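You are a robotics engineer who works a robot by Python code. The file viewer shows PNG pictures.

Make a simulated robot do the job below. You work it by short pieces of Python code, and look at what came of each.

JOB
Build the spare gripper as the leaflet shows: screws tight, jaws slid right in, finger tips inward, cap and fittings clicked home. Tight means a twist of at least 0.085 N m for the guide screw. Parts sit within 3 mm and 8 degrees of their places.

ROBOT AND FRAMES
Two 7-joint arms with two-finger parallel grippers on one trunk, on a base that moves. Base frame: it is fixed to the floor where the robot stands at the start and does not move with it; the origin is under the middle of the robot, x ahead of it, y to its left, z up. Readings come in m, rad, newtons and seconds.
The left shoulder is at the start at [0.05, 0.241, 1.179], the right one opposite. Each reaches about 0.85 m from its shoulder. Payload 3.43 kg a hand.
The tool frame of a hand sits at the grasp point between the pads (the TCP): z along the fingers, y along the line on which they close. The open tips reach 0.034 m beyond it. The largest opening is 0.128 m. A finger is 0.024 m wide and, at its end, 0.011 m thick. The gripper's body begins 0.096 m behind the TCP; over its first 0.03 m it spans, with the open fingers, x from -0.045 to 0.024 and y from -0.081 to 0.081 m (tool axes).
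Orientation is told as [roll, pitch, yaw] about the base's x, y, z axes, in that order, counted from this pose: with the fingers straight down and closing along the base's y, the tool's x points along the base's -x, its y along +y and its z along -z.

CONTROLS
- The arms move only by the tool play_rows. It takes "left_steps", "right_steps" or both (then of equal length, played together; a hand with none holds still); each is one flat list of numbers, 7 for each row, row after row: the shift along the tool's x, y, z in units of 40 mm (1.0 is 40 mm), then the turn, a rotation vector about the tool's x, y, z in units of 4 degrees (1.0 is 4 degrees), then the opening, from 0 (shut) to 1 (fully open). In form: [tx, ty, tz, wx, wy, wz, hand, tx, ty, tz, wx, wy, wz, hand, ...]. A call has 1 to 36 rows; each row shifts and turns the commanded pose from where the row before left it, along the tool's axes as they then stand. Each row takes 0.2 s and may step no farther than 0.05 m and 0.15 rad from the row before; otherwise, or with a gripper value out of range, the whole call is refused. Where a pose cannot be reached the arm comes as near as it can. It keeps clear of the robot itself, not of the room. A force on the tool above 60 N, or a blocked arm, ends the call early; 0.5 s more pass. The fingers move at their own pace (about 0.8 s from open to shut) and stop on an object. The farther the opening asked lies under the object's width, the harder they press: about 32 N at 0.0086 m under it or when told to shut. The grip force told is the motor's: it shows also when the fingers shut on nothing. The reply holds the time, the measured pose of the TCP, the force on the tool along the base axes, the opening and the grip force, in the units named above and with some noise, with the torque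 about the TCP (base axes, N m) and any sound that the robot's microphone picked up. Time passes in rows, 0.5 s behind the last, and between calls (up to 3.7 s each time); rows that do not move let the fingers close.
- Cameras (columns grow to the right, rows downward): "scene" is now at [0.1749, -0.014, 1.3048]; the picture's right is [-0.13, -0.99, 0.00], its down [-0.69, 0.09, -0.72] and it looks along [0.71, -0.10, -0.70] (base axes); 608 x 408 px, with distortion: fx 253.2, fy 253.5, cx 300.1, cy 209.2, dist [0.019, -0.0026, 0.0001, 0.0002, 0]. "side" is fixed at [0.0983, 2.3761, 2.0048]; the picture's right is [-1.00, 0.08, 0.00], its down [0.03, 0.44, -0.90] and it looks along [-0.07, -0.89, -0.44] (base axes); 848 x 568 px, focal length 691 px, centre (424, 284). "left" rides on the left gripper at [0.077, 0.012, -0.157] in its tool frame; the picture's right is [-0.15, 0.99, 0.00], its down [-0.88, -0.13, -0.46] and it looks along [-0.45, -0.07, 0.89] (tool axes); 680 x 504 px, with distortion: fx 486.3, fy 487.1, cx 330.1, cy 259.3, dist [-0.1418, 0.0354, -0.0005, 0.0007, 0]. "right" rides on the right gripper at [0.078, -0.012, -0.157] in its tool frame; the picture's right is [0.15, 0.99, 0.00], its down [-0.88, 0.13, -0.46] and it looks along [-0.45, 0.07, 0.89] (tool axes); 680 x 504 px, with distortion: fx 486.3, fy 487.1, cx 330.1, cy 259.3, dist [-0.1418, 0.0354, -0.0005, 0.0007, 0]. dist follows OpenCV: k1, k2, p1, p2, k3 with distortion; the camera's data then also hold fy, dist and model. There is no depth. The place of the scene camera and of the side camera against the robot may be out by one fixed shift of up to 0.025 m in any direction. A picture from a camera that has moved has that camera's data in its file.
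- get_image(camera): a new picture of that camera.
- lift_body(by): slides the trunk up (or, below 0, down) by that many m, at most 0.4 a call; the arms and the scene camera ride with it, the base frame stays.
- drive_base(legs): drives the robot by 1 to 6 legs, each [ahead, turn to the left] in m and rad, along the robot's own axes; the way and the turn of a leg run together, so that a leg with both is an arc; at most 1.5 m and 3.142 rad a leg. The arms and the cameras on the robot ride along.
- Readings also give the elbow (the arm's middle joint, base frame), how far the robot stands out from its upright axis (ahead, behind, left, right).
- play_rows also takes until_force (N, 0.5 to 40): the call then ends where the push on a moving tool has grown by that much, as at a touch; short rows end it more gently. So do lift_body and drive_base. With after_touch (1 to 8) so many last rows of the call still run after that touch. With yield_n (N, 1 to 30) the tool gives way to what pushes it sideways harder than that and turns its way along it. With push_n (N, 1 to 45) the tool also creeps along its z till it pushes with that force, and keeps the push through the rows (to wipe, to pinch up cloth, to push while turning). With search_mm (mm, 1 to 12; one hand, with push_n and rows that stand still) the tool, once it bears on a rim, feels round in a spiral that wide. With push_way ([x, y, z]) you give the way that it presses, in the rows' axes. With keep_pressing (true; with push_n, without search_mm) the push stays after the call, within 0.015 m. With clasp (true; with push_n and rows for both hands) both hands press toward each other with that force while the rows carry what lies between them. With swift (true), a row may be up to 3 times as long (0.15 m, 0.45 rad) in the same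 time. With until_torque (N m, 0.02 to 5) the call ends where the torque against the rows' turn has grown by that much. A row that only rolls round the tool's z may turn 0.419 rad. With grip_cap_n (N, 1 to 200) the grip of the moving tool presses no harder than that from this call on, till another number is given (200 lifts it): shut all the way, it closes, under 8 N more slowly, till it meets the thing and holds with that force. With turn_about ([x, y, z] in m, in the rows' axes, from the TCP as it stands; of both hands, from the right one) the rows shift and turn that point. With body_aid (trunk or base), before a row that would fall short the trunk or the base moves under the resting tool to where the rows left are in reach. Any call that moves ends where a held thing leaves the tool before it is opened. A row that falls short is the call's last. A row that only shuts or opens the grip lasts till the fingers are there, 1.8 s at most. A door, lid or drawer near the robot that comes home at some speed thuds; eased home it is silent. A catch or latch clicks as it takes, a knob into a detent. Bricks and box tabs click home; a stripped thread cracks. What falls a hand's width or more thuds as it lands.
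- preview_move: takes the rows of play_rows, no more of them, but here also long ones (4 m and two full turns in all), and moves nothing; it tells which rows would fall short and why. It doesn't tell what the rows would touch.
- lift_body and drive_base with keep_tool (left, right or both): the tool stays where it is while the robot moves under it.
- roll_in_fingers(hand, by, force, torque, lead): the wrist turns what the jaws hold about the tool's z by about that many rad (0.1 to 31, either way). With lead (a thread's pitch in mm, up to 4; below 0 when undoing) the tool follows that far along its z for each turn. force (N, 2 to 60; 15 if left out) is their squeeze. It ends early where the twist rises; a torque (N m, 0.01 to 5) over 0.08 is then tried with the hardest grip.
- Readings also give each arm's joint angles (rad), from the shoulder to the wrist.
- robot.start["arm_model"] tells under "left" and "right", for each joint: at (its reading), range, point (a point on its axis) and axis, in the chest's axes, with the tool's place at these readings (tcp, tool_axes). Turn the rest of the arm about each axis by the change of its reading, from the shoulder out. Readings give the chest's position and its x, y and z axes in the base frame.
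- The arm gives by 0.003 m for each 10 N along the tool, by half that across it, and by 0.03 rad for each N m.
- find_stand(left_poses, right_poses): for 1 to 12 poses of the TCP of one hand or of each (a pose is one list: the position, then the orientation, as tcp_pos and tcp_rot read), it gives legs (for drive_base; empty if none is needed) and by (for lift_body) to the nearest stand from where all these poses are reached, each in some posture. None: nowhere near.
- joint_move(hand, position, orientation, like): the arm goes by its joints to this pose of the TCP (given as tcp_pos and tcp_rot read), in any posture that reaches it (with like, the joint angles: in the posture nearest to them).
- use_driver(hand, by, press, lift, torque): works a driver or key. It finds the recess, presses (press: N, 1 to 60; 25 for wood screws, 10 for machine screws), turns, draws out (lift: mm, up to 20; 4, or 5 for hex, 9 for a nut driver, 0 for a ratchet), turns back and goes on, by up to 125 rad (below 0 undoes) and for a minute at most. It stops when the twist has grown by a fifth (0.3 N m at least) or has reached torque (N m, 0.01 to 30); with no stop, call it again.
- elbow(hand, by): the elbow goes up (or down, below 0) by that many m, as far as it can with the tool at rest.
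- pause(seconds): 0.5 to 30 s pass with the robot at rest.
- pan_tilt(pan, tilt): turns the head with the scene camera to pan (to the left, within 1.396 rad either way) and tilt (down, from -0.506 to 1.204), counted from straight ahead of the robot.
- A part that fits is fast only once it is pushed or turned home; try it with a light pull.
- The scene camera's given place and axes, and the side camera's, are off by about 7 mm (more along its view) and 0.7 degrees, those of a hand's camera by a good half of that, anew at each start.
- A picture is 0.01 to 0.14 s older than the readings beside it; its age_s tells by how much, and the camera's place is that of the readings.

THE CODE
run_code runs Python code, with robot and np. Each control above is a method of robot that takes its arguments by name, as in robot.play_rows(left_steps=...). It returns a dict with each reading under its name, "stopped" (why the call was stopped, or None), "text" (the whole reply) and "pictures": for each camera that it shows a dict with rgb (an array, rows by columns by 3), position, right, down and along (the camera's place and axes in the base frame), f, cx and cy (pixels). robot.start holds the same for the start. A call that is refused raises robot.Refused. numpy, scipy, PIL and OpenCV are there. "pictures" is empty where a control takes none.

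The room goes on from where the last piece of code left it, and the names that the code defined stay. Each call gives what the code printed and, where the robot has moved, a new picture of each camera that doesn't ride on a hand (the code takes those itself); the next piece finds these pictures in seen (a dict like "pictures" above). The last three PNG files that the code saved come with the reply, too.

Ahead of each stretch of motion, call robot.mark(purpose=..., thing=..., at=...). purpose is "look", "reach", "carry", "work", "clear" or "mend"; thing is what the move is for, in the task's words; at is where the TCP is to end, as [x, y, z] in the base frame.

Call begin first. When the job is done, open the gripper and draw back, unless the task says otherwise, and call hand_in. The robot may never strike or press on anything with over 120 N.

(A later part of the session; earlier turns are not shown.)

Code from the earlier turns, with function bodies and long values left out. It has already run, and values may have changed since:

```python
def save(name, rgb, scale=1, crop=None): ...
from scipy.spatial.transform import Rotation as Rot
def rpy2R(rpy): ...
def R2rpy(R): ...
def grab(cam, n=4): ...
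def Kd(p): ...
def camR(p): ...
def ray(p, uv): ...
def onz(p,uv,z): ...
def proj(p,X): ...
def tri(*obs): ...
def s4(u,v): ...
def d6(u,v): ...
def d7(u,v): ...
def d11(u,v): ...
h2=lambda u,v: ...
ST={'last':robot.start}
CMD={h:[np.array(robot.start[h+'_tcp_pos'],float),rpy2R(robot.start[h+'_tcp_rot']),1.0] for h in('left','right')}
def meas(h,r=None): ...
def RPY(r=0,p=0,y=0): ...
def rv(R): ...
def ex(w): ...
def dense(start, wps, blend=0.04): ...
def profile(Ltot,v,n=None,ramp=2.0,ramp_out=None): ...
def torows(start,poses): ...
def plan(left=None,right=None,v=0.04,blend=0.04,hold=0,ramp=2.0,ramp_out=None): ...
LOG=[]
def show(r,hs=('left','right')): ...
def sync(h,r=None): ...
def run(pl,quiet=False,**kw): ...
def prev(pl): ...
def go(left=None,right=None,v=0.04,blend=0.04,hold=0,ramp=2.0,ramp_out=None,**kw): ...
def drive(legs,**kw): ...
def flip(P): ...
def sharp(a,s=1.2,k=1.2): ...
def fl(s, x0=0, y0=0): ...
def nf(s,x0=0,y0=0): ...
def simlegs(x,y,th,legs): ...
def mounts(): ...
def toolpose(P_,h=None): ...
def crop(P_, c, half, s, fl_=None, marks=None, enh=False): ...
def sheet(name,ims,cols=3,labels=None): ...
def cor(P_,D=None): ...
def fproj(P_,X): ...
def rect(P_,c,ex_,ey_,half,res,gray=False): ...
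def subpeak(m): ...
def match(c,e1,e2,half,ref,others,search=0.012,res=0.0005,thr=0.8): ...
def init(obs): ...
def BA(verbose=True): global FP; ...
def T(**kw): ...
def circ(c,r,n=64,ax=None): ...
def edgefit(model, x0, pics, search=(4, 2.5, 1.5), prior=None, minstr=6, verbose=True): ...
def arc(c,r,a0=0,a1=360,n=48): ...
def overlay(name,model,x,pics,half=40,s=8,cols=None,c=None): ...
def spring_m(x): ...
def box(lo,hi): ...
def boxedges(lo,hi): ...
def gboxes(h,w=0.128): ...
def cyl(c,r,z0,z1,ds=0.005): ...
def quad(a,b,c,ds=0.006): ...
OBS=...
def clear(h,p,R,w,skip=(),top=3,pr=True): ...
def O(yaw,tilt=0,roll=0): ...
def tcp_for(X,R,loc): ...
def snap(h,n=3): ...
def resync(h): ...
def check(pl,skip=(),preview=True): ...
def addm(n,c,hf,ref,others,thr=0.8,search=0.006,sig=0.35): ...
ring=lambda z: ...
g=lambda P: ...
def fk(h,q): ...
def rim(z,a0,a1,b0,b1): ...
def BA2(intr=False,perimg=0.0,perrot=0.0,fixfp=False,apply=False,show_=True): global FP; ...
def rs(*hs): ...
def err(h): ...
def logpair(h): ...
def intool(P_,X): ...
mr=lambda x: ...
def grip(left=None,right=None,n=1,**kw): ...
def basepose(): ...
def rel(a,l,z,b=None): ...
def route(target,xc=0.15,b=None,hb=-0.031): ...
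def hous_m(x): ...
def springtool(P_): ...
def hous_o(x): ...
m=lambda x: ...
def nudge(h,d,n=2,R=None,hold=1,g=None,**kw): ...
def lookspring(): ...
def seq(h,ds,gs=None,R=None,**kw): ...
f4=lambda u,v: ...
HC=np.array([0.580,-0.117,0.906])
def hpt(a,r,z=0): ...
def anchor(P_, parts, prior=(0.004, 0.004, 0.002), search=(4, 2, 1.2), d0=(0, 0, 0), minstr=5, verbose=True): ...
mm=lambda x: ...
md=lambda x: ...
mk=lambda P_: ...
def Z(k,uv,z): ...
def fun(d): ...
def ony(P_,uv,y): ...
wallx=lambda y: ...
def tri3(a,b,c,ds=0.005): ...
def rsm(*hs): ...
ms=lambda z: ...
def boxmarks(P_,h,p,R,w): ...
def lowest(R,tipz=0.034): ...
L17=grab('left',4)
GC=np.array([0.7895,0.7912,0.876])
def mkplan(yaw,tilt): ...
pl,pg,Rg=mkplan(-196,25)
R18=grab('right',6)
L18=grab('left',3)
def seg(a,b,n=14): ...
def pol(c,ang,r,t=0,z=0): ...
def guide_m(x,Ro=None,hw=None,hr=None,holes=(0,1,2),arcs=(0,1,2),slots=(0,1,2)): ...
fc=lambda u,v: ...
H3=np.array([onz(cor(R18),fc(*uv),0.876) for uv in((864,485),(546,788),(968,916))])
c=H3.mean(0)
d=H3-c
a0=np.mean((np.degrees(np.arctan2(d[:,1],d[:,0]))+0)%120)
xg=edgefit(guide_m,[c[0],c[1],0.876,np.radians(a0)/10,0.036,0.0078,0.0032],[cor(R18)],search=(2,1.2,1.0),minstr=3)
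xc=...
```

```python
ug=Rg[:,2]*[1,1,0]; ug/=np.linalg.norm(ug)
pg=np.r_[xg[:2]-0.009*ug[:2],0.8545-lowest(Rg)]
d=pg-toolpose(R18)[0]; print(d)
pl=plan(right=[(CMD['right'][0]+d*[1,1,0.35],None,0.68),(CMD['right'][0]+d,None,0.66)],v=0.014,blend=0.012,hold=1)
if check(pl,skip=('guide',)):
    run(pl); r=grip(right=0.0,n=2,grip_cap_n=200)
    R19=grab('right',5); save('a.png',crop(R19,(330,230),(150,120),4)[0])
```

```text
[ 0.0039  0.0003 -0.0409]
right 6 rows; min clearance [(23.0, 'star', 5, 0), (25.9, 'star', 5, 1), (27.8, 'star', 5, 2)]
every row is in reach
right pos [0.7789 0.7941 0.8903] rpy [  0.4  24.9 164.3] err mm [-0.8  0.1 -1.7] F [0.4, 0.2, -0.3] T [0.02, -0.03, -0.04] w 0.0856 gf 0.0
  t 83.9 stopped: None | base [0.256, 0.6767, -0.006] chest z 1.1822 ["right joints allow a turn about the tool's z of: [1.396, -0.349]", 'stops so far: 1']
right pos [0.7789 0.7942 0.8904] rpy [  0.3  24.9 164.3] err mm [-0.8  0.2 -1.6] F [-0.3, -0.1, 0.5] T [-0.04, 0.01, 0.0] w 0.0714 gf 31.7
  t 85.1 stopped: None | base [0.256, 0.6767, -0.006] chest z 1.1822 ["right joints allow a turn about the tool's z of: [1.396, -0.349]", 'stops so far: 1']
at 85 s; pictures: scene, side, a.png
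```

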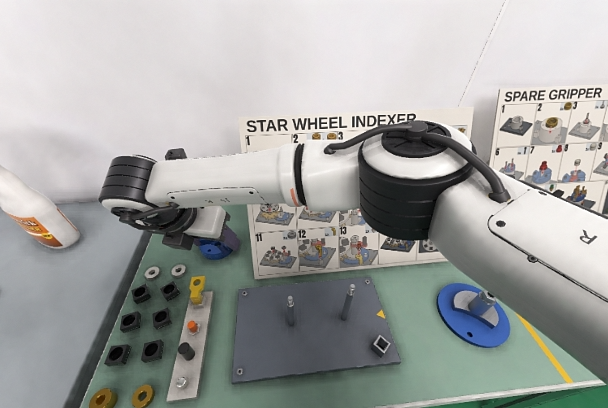

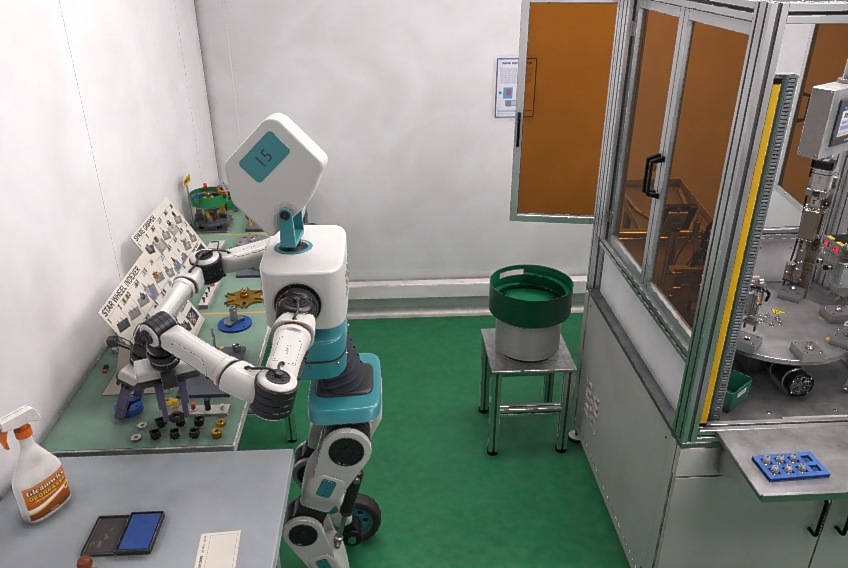

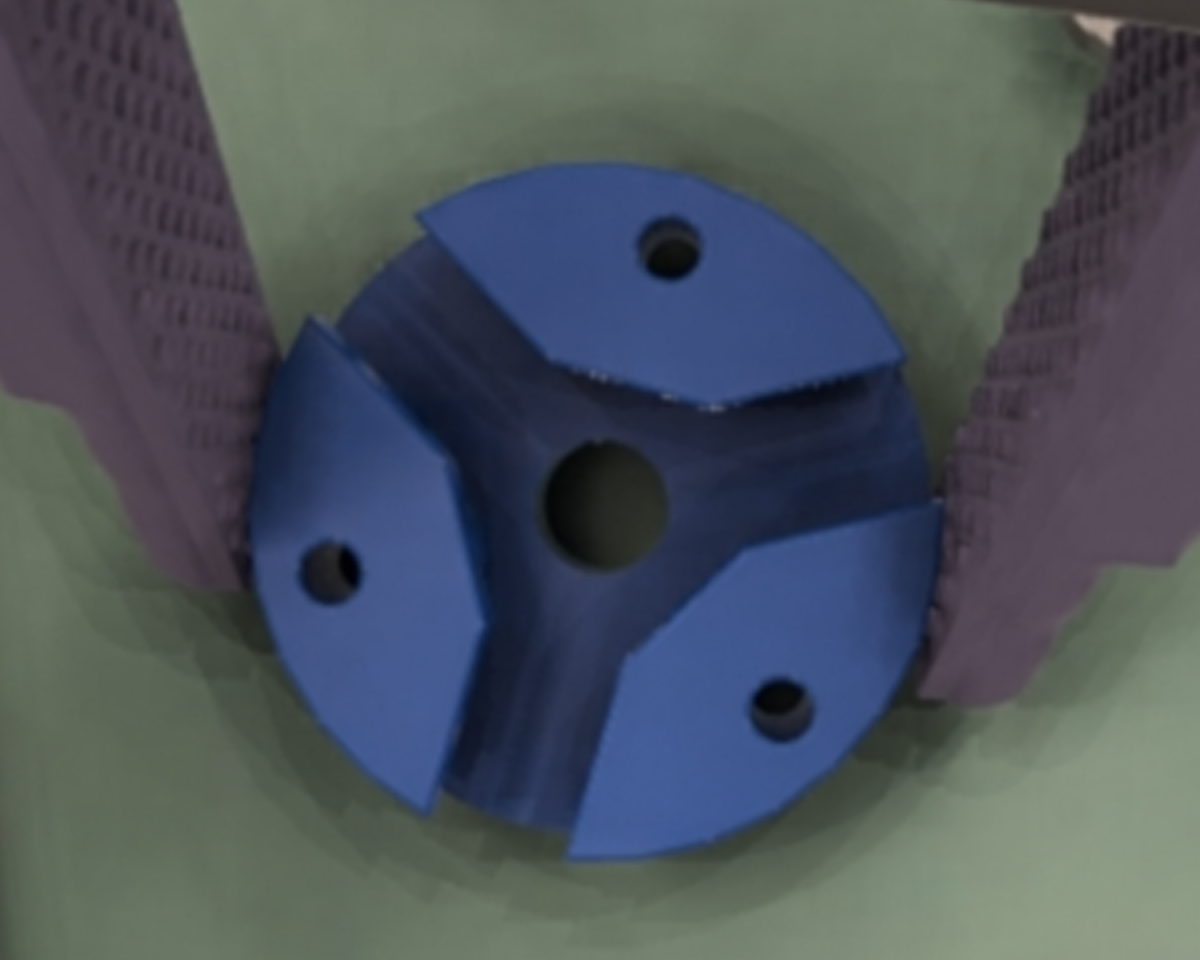

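```python
def fitguide(P_,x0,**kw):
    return edgefit(lambda x:guide_m(x,0.0357,0.00744,0.00323,**kw),x0[:4],[P_ if P_.get('corrected') else cor(P_)],search=(3,1.2,1.0),minstr=3)
xg19=fitguide(R19,xg); GT=intool(R19,xg19[:3]); print(GT,np.degrees(xg19[3]*10))
GR=toolpose(R19)[1].T@Rot.from_euler('z',xg19[3]*10).as_matrix()   # guide axes in the tool
p0=CMD['right'][0]
pr=plan(right=[(p0+[-0.005,0,0.05],None),((0.69,0.76,1.03),O(-185,25)),((0.63,0.56,1.04),O(-140,25)),(rel(0.37,-0.28,1.04),O(-113,25))],blend=0.06,v=0.035,ramp=3)
pl=plan(left=[((0.60,0.90,1.04),None),(rel(0.37,0.07,1.04),None)],v=0.03,ramp=3)
n=len(pr['right']); lag=max(9,n-len(pl['left'])); pl['left']=[tuple(CMD['left'])]*lag+pl['left']
pr['right']+=[pr['right'][-1]]*(len(pl['left'])-n); pl.update(pr)
pc={h:[(p,R,0.56 if h=='right' else 0.27) for p,R,g in pl[h]] for h in pl}
if check(pc,skip=('guide',)):
    robot.mark(purpose='carry',thing='seal and guide',at=[0.58,-0.117,1.0])
    r=run(pl); print(r['stands out'],r['left_elbow'],r['right_elbow'])
    sheet('a.png',[crop(grab('left',2),(330,210),110,3.5)[0],crop(grab('right',2),(330,230),110,3.5)[0]],2)
OBS.pop('guide')
```

```text
fit [0.78783, 0.79112, 0.87292, 0.06269] sd(mm) [0.02 0.03 0.15 0.09] n 189 med px 0.15
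[0.0012 0.0001 0.0189] 35.91958395925792
left 22 rows; min clearance [(74.6, 'pins', 4, 21), (77.5, 'pins', 4, 20), (87.1, 'pins', 4, 19)]
right 22 rows; min clearance [(21.7, 'star', 4, 4), (22.2, 'star', 4, 3), (29.3, 'star', 5, 2)]
every row is in reach
left pos [0.6257 0.7382 1.0386] rpy [  0.   11.6 110.1] err mm [ 1.1 -1.1 -1.4] F [-0.3, -0.2, -0.9] T [-0.01, -0.02, 0.0] w 0.0331 gf 17.3
right pos [0.6224 0.391  1.0404] rpy [  -0.3   24.7 -113. ] err mm [0.9 1.7 0.4] F [0.2, 0.2, -1.7] T [-0.03, -0.04, 0.02] w 0.0714 gf 32.2
  t 89.8 stopped: None | base [0.256, 0.6767, -0.006] chest z 1.1836 ["left joints allow a turn about the tool's z of: [3.142, -2.793]", "right joints allow a turn about the tool's z of: [3.491, -2.443]", 'stops so far: 1']
[0.432, 0.28, 0.467, 0.611] [0.5607, 1.0794, 1.2478] [0.3497, 0.1237, 1.1906]
at 90 s; pictures: scene, side, a.png
```

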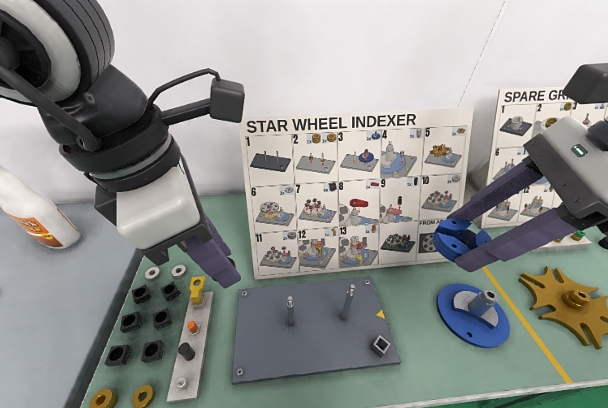

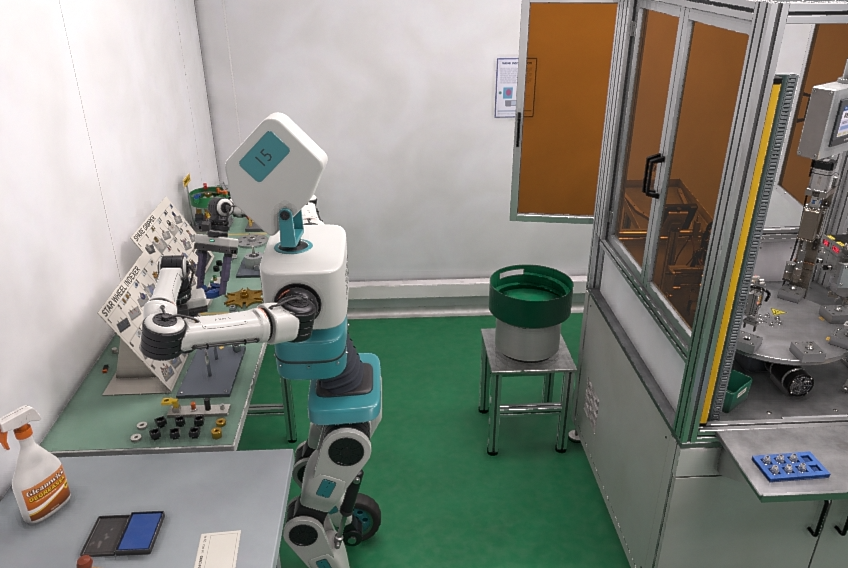

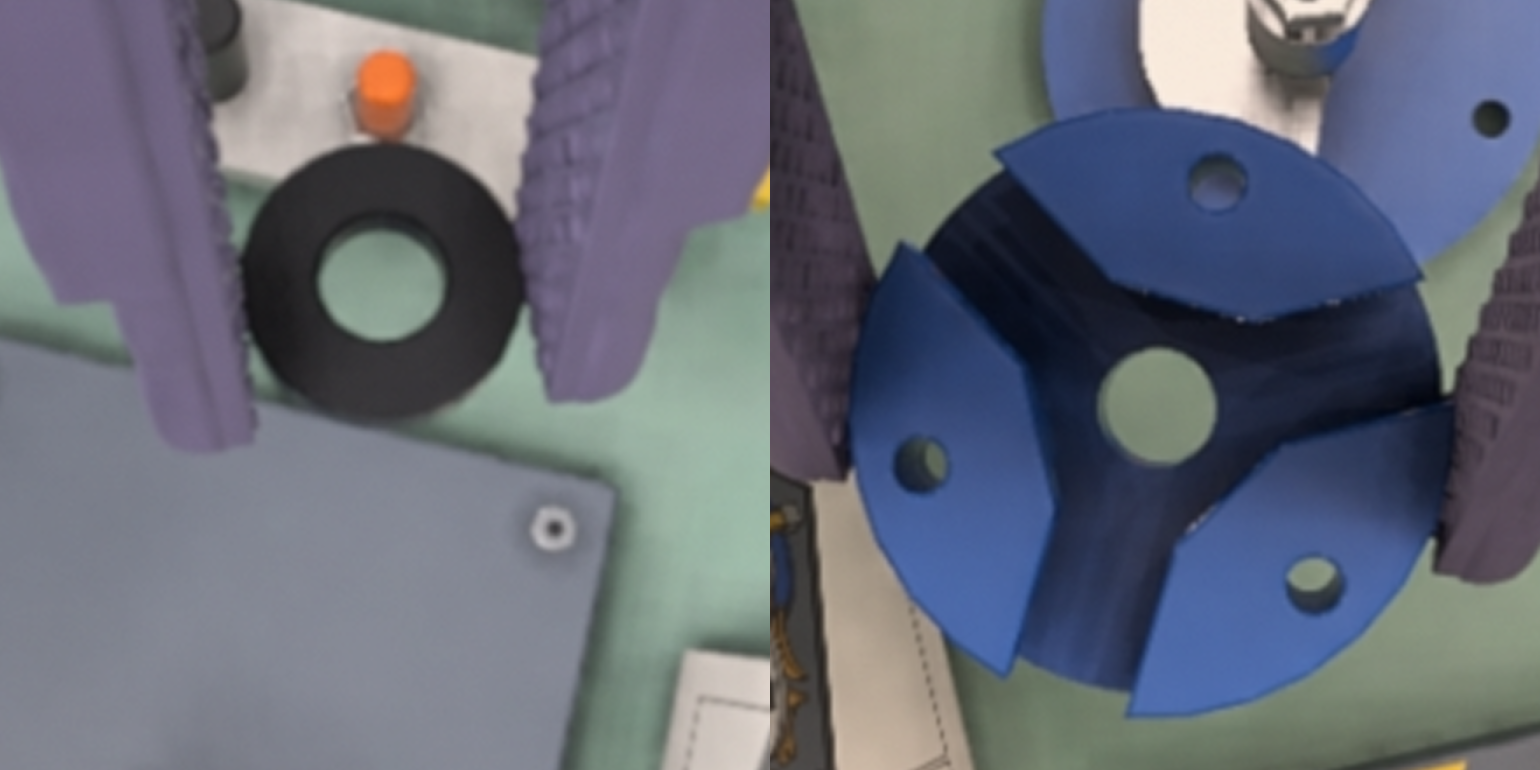

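```python
def route_from_left(target,xc=0.15,back=0.19,hb=-0.031):
    b=basepose(); b1=simlegs(*b,[[-back,0]]); return [[-back,0.0]]+route(target,xc,b=b1)
legs=route_from_left((0.20,-0.06,-0.02),0.14); print(legs,simlegs(*basepose(),legs))
r=drive(legs); rsm()
L20=grab('left',5); S20=grab('scene',8); save('b.png',flip(L20),2)
```

```text
[[-0.19, 0.0], [0.1504776718030487, -1.5929965539416757], [0.5744143444084557, 0.0], [0.09674870124084972, 1.5817963267948965]] [ 0.2  -0.06 -0.02]
left pos [ 0.1775 -0.3468  1.0392] rpy [-0.1 11.7 17.6] err mm [0. 0. 0.] F [0.7, 0.2, 0.2] T [0.0, -0.02, 0.02] w 0.0331 gf 17.2
right pos [-0.1703 -0.3321  1.0389] rpy [ -0.2  24.8 154.6] err mm [0. 0. 0.] F [0.1, 0.3, -1.3] T [0.0, 0.01, 0.0] w 0.0714 gf 32.3
  t 102.5 stopped: stopped in leg 3: the robot was blocked (the scanner: something stands in an arm's way); the commanded pose is now the measured one | base [0.1263, 0.0237, -1.62] chest z 1.1841 ['stops so far: 2', "stopped in leg 3: the robot was blocked (the scanner: something stands in an arm's way); the commanded pose is now the measured one"]
stands out [0.432, 0.28, 0.468, 0.611] chest [0.1282, 0.025, 1.1841] [[-0.0489, -0.9988, -0.0001], [0.9988, -0.0489, 0.0001], [-0.0001, -0.0001, 1.0]]
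at 102 s; pictures: scene, side, b.png
```

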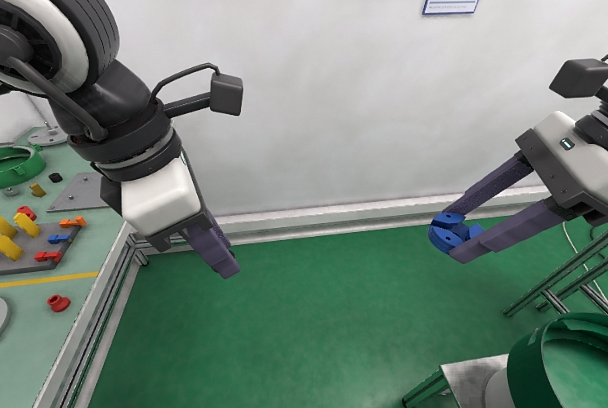

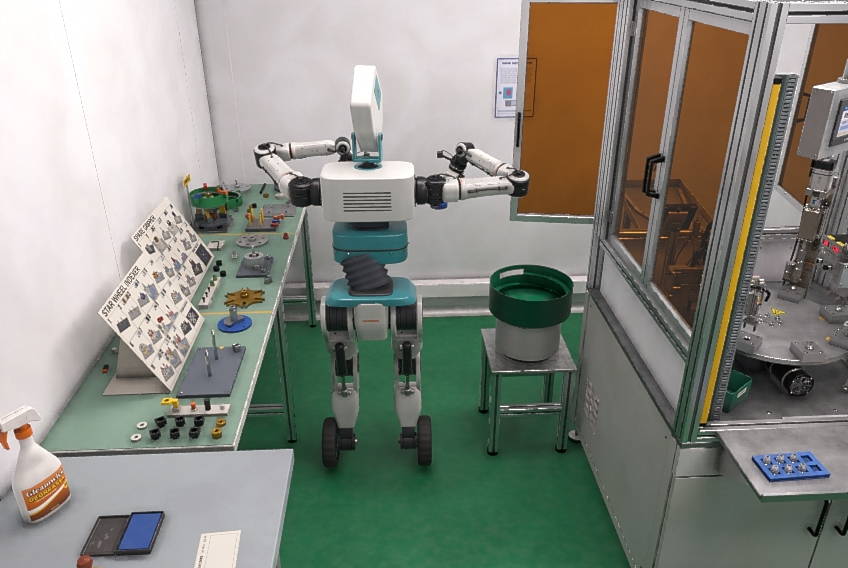

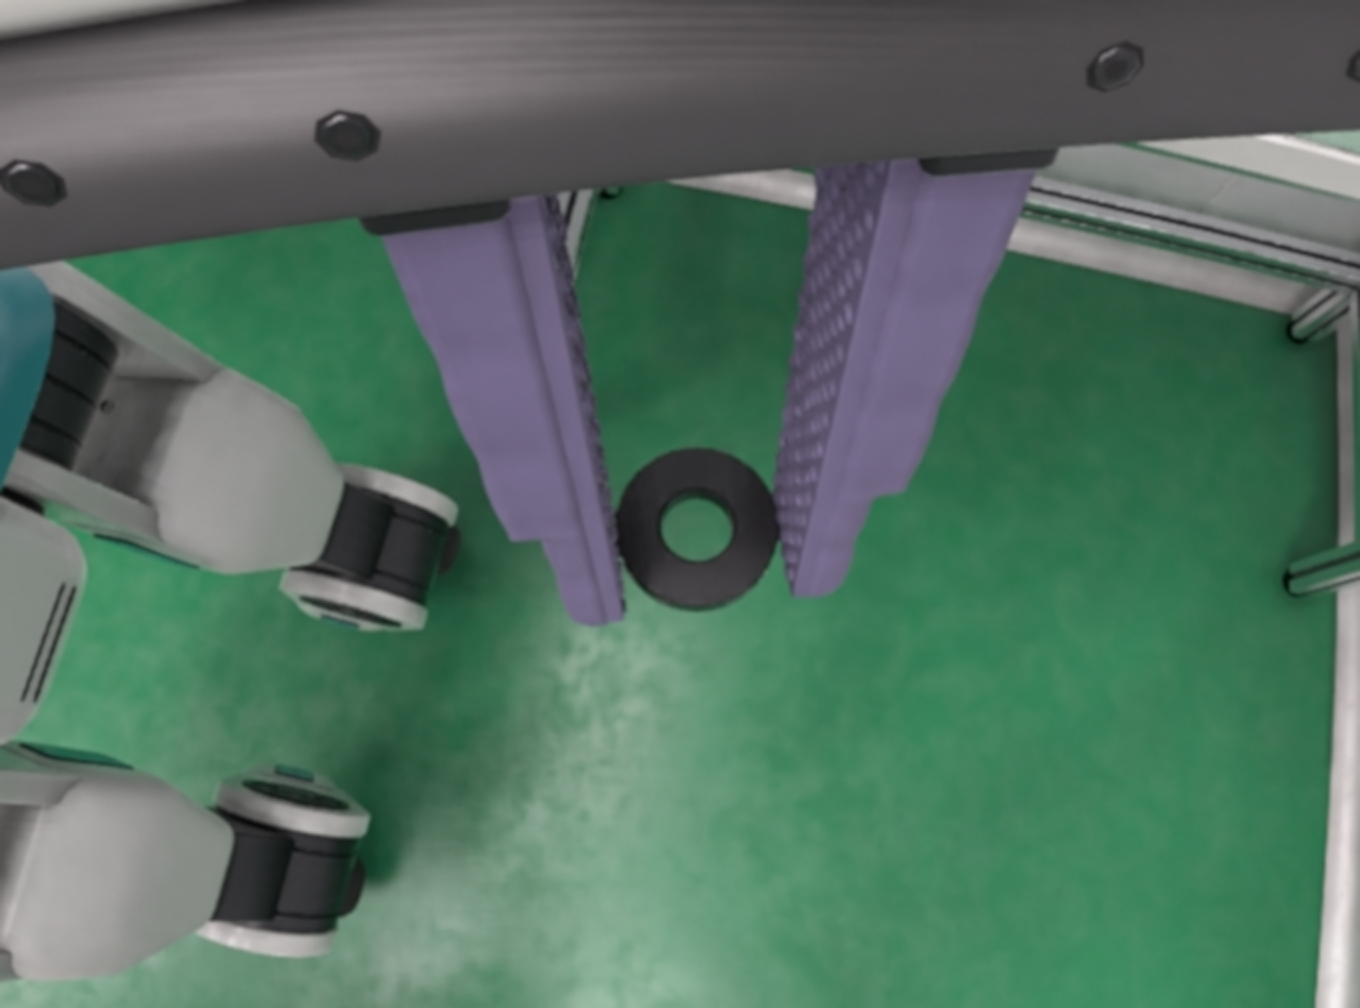

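```python
D20=grab('side',6); P_=cor(D20)
def onx(P_,uv,x):
    o,v=ray(P_,uv); return o+v*(x-o[0])/v[0]
print('foot',onz(P_,(575,438),0),'front line',onz(P_,(590,470),0.03),onz(P_,(640,565),0.03))
for y in(-0.1,-0.15,-0.2,-0.3): print(y,ony(P_,(511,220),y),ony(P_,(594,222),y))
print(ST['last']['right_elbow'],ST['last']['right_joint angles'])
save('a.png',crop(P_,(530,200),(110,70),7,enh=True)[0])
```

```text
foot [-0.743  -0.0268  0.    ] front line [-0.7361  0.2163  0.03  ] [-0.7689  0.7061  0.03  ]
-0.1 [-0.4172 -0.1     1.0202] [-0.7468 -0.1     1.0002]
-0.15 [-0.4277 -0.15    1.0007] [-0.7639 -0.15    0.9804]
-0.2 [-0.4382 -0.2     0.9813] [-0.7811 -0.2     0.9605]
-0.3 [-0.4593 -0.3     0.9424] [-0.8154 -0.3     0.9208]
[-0.4214, -0.045, 1.1899] [1.595, 1.475, -1.344, 2.171, -1.229, 1.391, -0.466]
at 102 s; pictures: a.png
```

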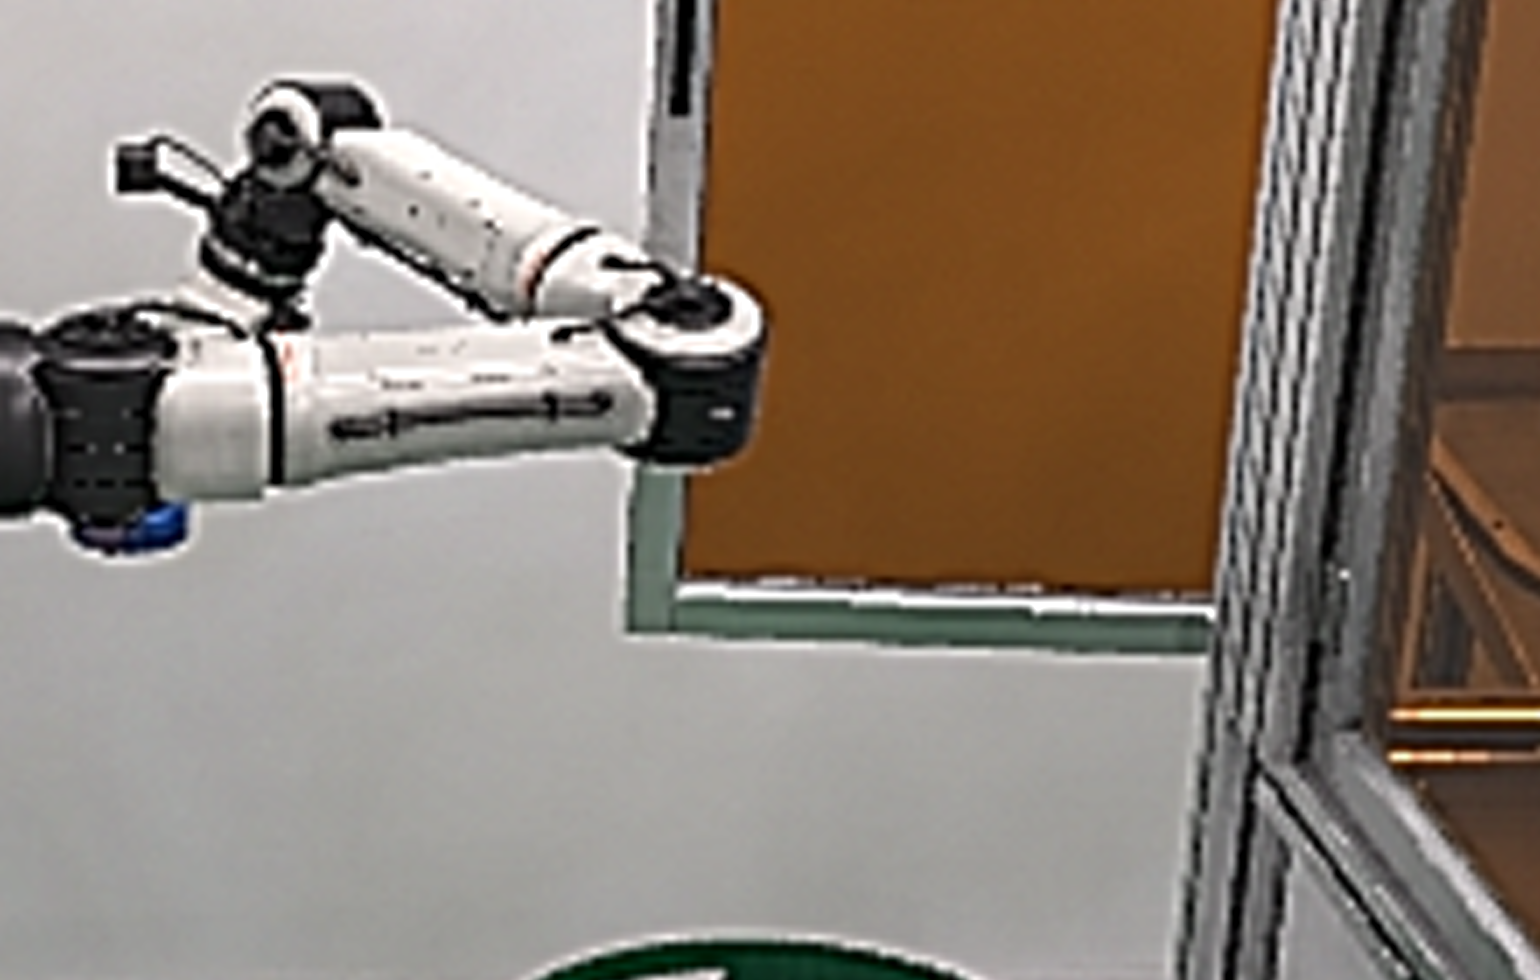

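```python
def do(name,**kw):
    r=getattr(robot,name)(**kw); ST['last']=r; LOG.append({k:v for k,v in r.items() if k!='pictures'}); return r
robot.mark(purpose='mend',thing='right elbow near the machine door',at=list(map(float,CMD['right'][0])))
r=do('elbow',hand='right',by=0.21); show(r,['right']); print(r['right_elbow'],r['stands out'])
if r['stands out'][3]<0.535:
    robot.mark(purpose='carry',thing='seal and guide',at=[0.58,-0.03,1.04])
    legs=[[0.112,1.54]]; print(simlegs(*basepose(),legs))
    r=drive(legs); rsm()
    L20=grab('left',5); S20=grab('scene',8); save('b.png',flip(L20),2)
```

```text
right pos [-0.1701 -0.3325  1.0393] rpy [ -0.1  24.9 154.8] err mm [ 0.1 -1.   0.5] F [0.1, 0.3, -1.7] T [0.02, 0.0, -0.02] w 0.0714 gf 31.4
  t 104.3 stopped: None | base [0.1263, 0.0237, -1.62] chest z 1.1853 ['right hand out of reach, approached as far as the arm can: row 1', 'stops so far: 2']
[-0.4206, -0.041, 1.2189] [0.432, 0.28, 0.468, 0.612]
at 104 s; pictures: scene, side
```

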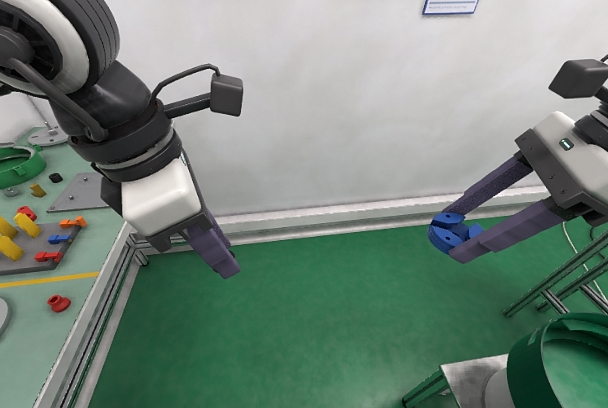

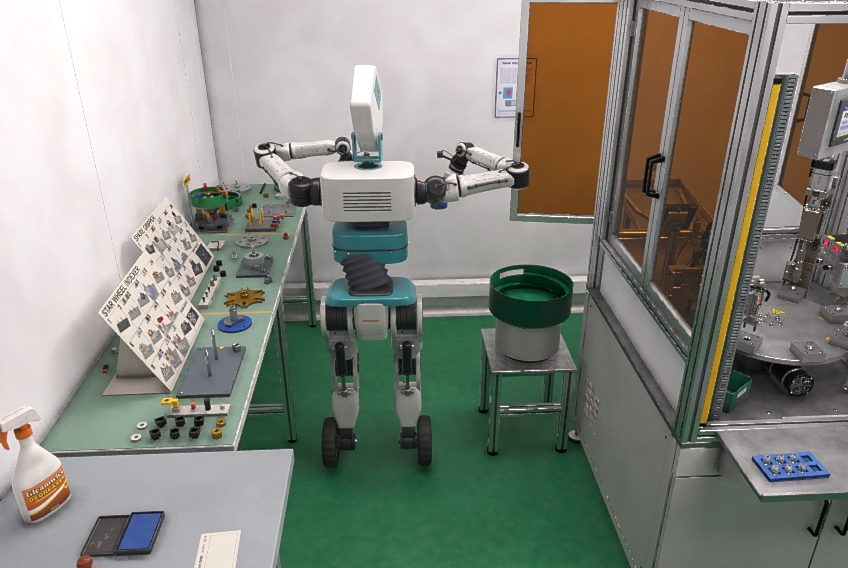

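```python
legs=[[-0.30,0.56],[0.215,0.45]]; b=basepose()
E=np.array([-0.4206,-0.041]); c,s_=np.cos(b[2]),np.sin(b[2]); Er=np.array([[c,s_],[-s_,c]])@(E-b[:2])
dmin=9
for k in range(2):
    for t in np.linspace(0,1,20):
        q=simlegs(*b,legs[:k]+[[legs[k][0]*t,legs[k][1]*t+1e-9]]); dmin=min(dmin,np.linalg.norm(rel(Er[0],Er[1],0,q)[:2]-[-0.425,-0.14]))
print(simlegs(*b,legs),'least elbow-door distance',dmin,'now',np.linalg.norm(E-[-0.425,-0.14]))
robot.mark(purpose='carry',thing='seal and guide',at=[0.55,-0.02,1.04])
r=drive(legs); rsm()
L20=grab('left',5); S20=grab('scene',8); save('b.png',flip(L20),2)
```

```text
[ 0.2033  0.1562 -0.6097] least elbow-door distance 0.09886331938720086 now 0.09909772954008583
left pos [ 0.5435 -0.005   1.0394] rpy [-0.2 11.8 75. ] err mm [0. 0. 0.] F [1.2, 0.2, -1.2] T [-0.01, -0.01, -0.02] w 0.0331 gf 17.0
right pos [ 0.3427 -0.2896  1.0395] rpy [  -0.2   24.8 -148. ] err mm [0. 0. 0.] F [-0.5, -1.0, -2.0] T [-0.01, 0.02, 0.01] w 0.0714 gf 32.5
  t 108.1 stopped: None | base [0.2, 0.1549, -0.619] chest z 1.1854 ['stops so far: 2']
stands out [0.431, 0.28, 0.467, 0.613] chest [0.2037, 0.1527, 1.1854] [[0.8133, -0.5818, 0.0], [0.5818, 0.8133, 0.0002], [-0.0001, -0.0001, 1.0]]
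at 108 s; pictures: scene, side, b.png
```

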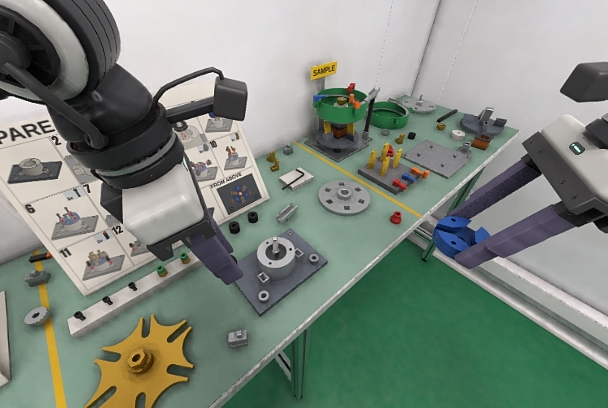

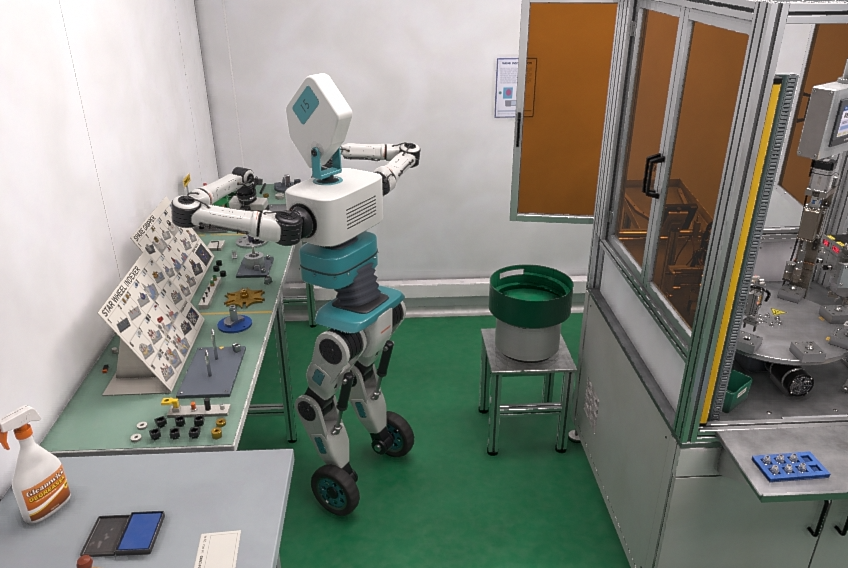

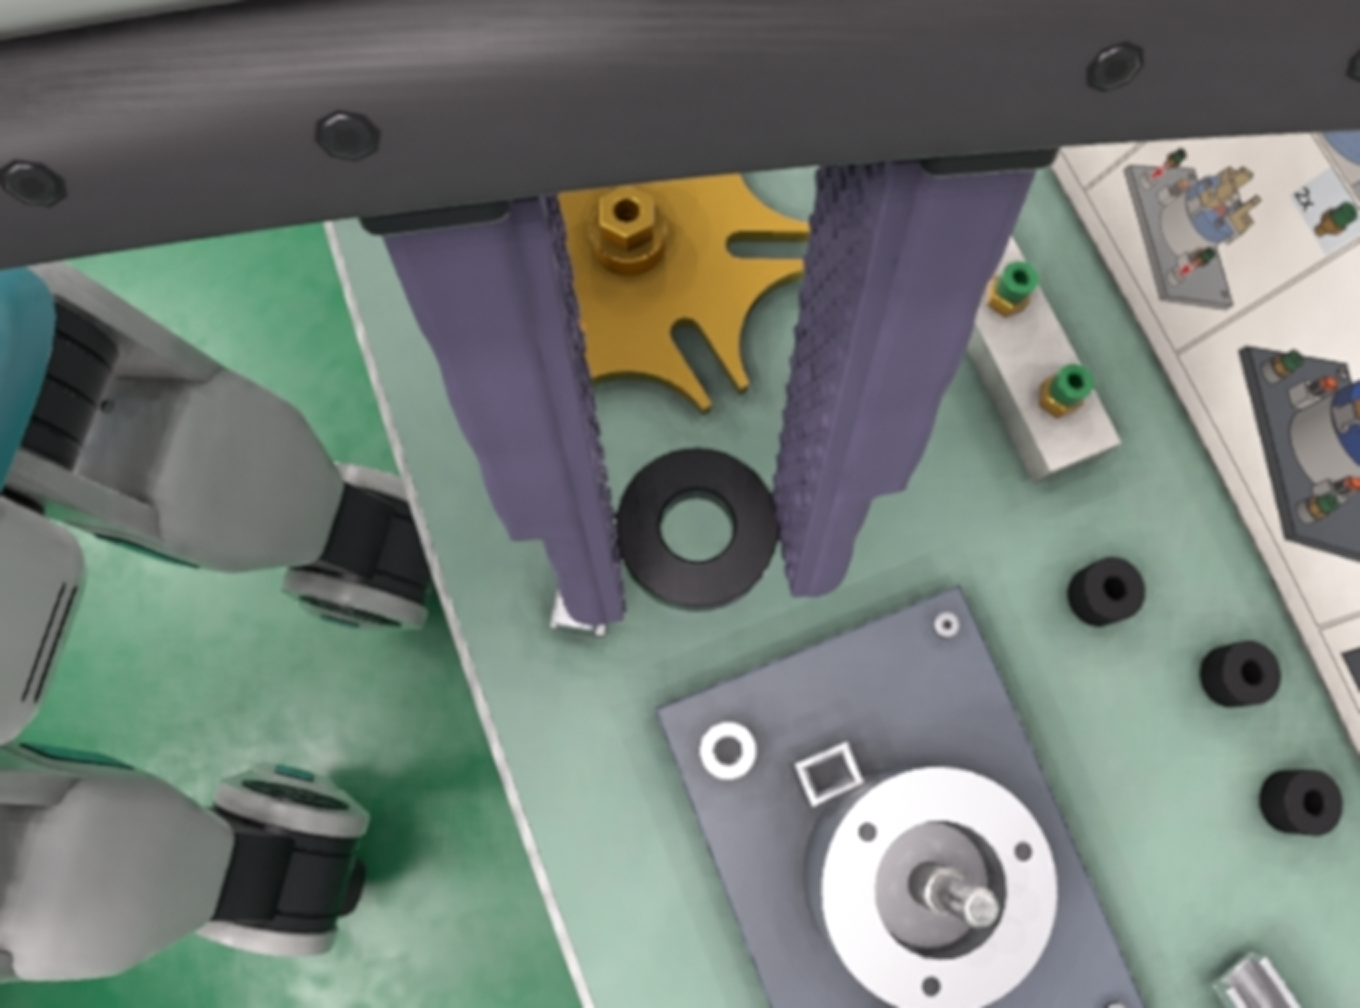

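```python
def houspart(a0=0,a1=360,holes=(0,120,240),bore=None):
    out=[(arc(HC,0.036,a0,a1,80),)]+[(arc(hpt(a,0.028),0.0028,n=14),) for a in holes]
    if bore: out.append((arc(HC,0.02,*bore),))
    return out
A=anchor(L20,houspart(-60,200,bore=(0,360)))
pt,Rt=A['tool']; print('tool in housing frame',pt,'cmd',CMD['left'][0])
def sealfit(A):
    pt,Rt=A['tool']; c=pt+Rt@np.array([-0.006,0,0.028]); z=pt[2]-0.029
    x=edgefit(lambda x:[(arc((x[0],x[1],z),x[2],-30,180),),(arc((x[0],x[1],z),x[3],200,330),)],[c[0],c[1],0.017,0.0078],[A],search=(4,1.5,1.2),minstr=3)
    return np.array([x[0],x[1],z])
c=sealfit(A); print('seal rel tool',c-pt)
d=HC+[0,0,0.040+0.007+0.006]-c
robot.mark(purpose='carry',thing='seal',at=[0.58,-0.117,0.944])
pl=plan(left=[(CMD['left'][0]+d+[0,0,0.025],None),(CMD['left'][0]+d,None)],v=0.028,blend=0.03,hold=1)
if check({'left':[(p,R,0.27) for p,R,g in pl['left']]}):
    run(pl); L21=grab('left',5)
    A=anchor(L21,houspart(170,340,holes=(240,)));c=sealfit(A); print('seal - housing mm',(c-HC)*1e3)
    save('a.png',crop(A,(330,200),100,5,marks=[fproj(A,arc(c,0.0078)),fproj(A,arc(HC+[0,0,0.04],0.005)),fproj(A,arc(HC,0.036))])[0])
```

```text
fit [-0.00075, 0.0028, -0.00051] sd(mm) [0.06 0.05 0.23] n 173 med px 0.07
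tool in housing frame [ 0.5439 -0.008   1.0393] cmd [ 0.5433 -0.0051  1.0391]
fit [0.54386, -0.00829, 0.01683, 0.00736] sd(mm) [0.03 0.08 0.06 0.07] n 94 med px 0.06
seal rel tool [-0.     -0.0003 -0.029 ]
left 9 rows; min clearance [(999, '', 0, 0), (999, '', 0, 1), (999, '', 0, 2)]
every row is in reach
left pos [ 0.5804 -0.1146  0.989 ] rpy [-0.2 11.8 75. ] err mm [ 1.  -0.8  1.2] F [-0.8, 0.1, 0.4] T [-0.04, 0.0, -0.04] w 0.0331 gf 17.3
  t 110.1 stopped: None | base [0.2003, 0.1547, -0.619] chest z 1.1811 ["left joints allow a turn about the tool's z of: [2.967, -2.967]", 'stops so far: 2']
fit [-0.00142, 0.0025, -2e-05] sd(mm) [0.04 0.03 0.48] n 92 med px 0.07
fit [0.57999, -0.11678, 0.01669, 0.00737] sd(mm) [0.05 0.1  0.07 0.09] n 78 med px 0.12
seal - housing mm [-0.012   0.2186 52.6285]
at 110 s; pictures: scene, side, a.png
```

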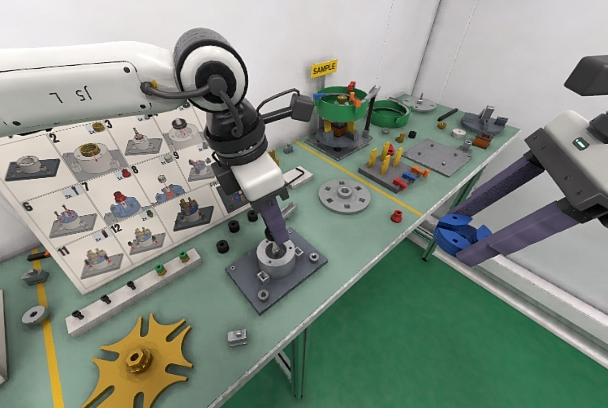

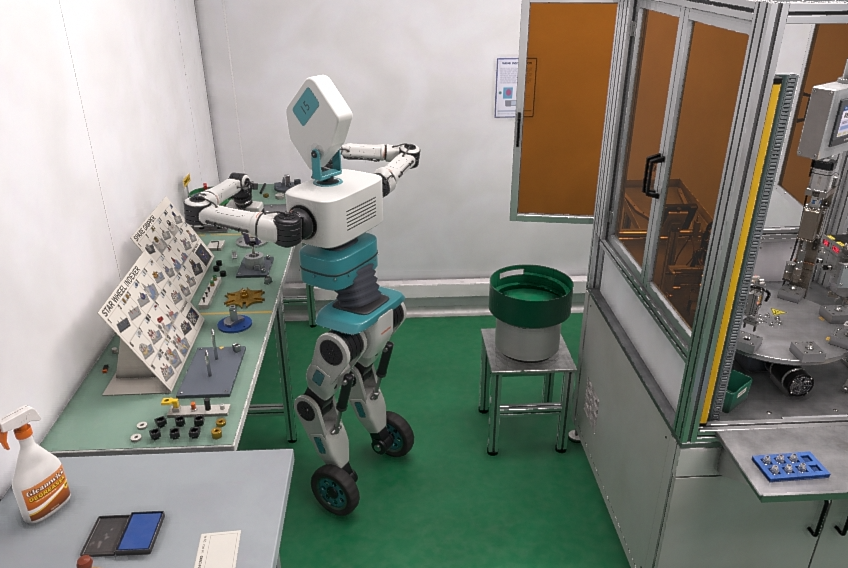

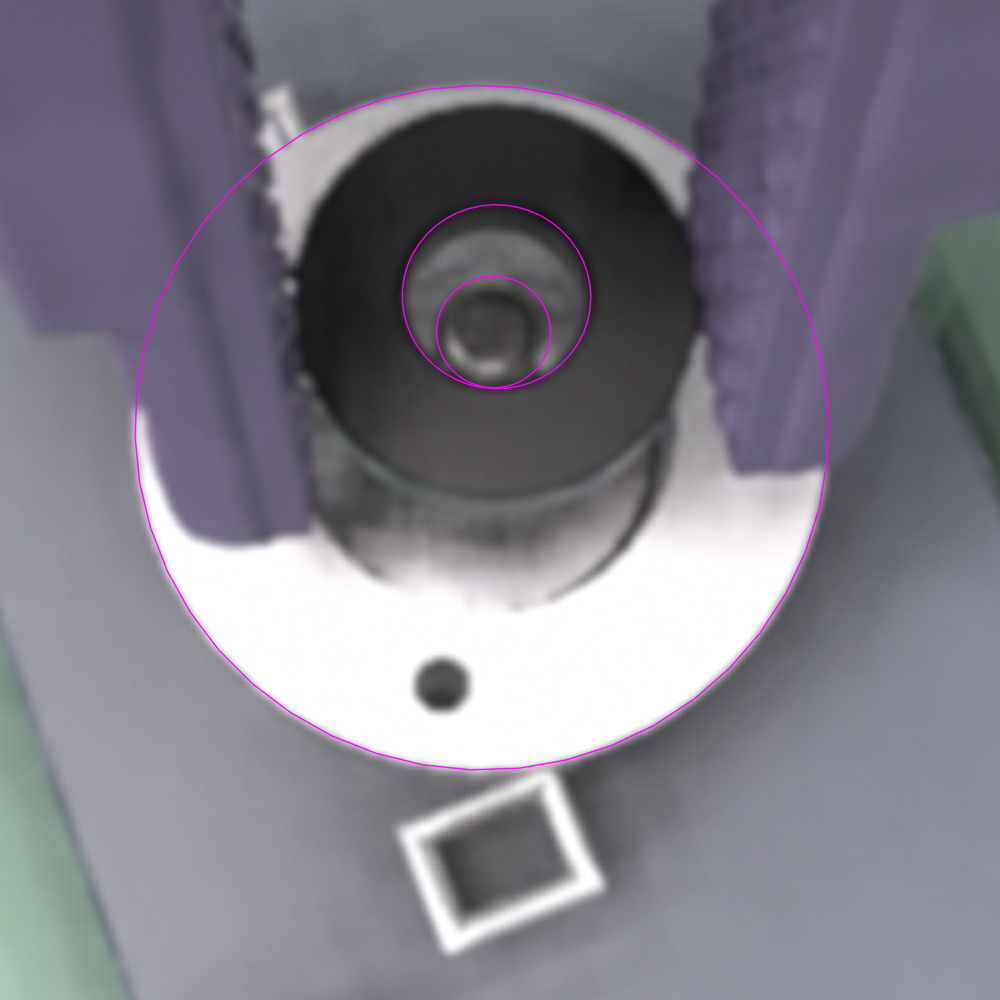

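```python
r=seq('left',[(0,-0.0002,z) for z in(-0.004,-0.009,-0.014,-0.019,-0.024,-0.029,-0.033,-0.036,-0.039,-0.042,-0.044,-0.044)],until_force=3)
L22=grab('left',4)
if not r['stopped']:
    robot.mark(purpose='clear',thing='seal',at=[0.68,0.08,1.0])
    grip(left=0.34,n=2); L23=grab('left',5)
else: L23=L22
sheet('a.png',[crop(L22,(330,215),100,4,enh=True)[0],crop(L23,(330,215),100,4,enh=True)[0]],2)
```

```text
left pos [ 0.5806 -0.1144  0.9443] rpy [-0.1 11.7 75.1] err mm [ 1.2 -0.4  0.5] F [0.0, -0.1, -0.1] T [0.01, 0.02, -0.01] w 0.0331 gf 17.1
  t 112.6 stopped: None | base [0.2003, 0.1547, -0.619] chest z 1.1811 ["left joints allow a turn about the tool's z of: [2.967, -2.967]", 'stops so far: 2']
left pos [ 0.5805 -0.1145  0.9442] rpy [-0.1 11.7 75.1] err mm [ 1.1 -0.5  0.4] F [-0.6, -0.5, 0.4] T [0.02, 0.02, 0.01] w 0.0432 gf 0.1
  t 113.6 stopped: None | base [0.2003, 0.1547, -0.619] chest z 1.1811 ["left joints allow a turn about the tool's z of: [2.967, -2.967]", 'stops so far: 2']
at 114 s; pictures: scene, side, a.png
```

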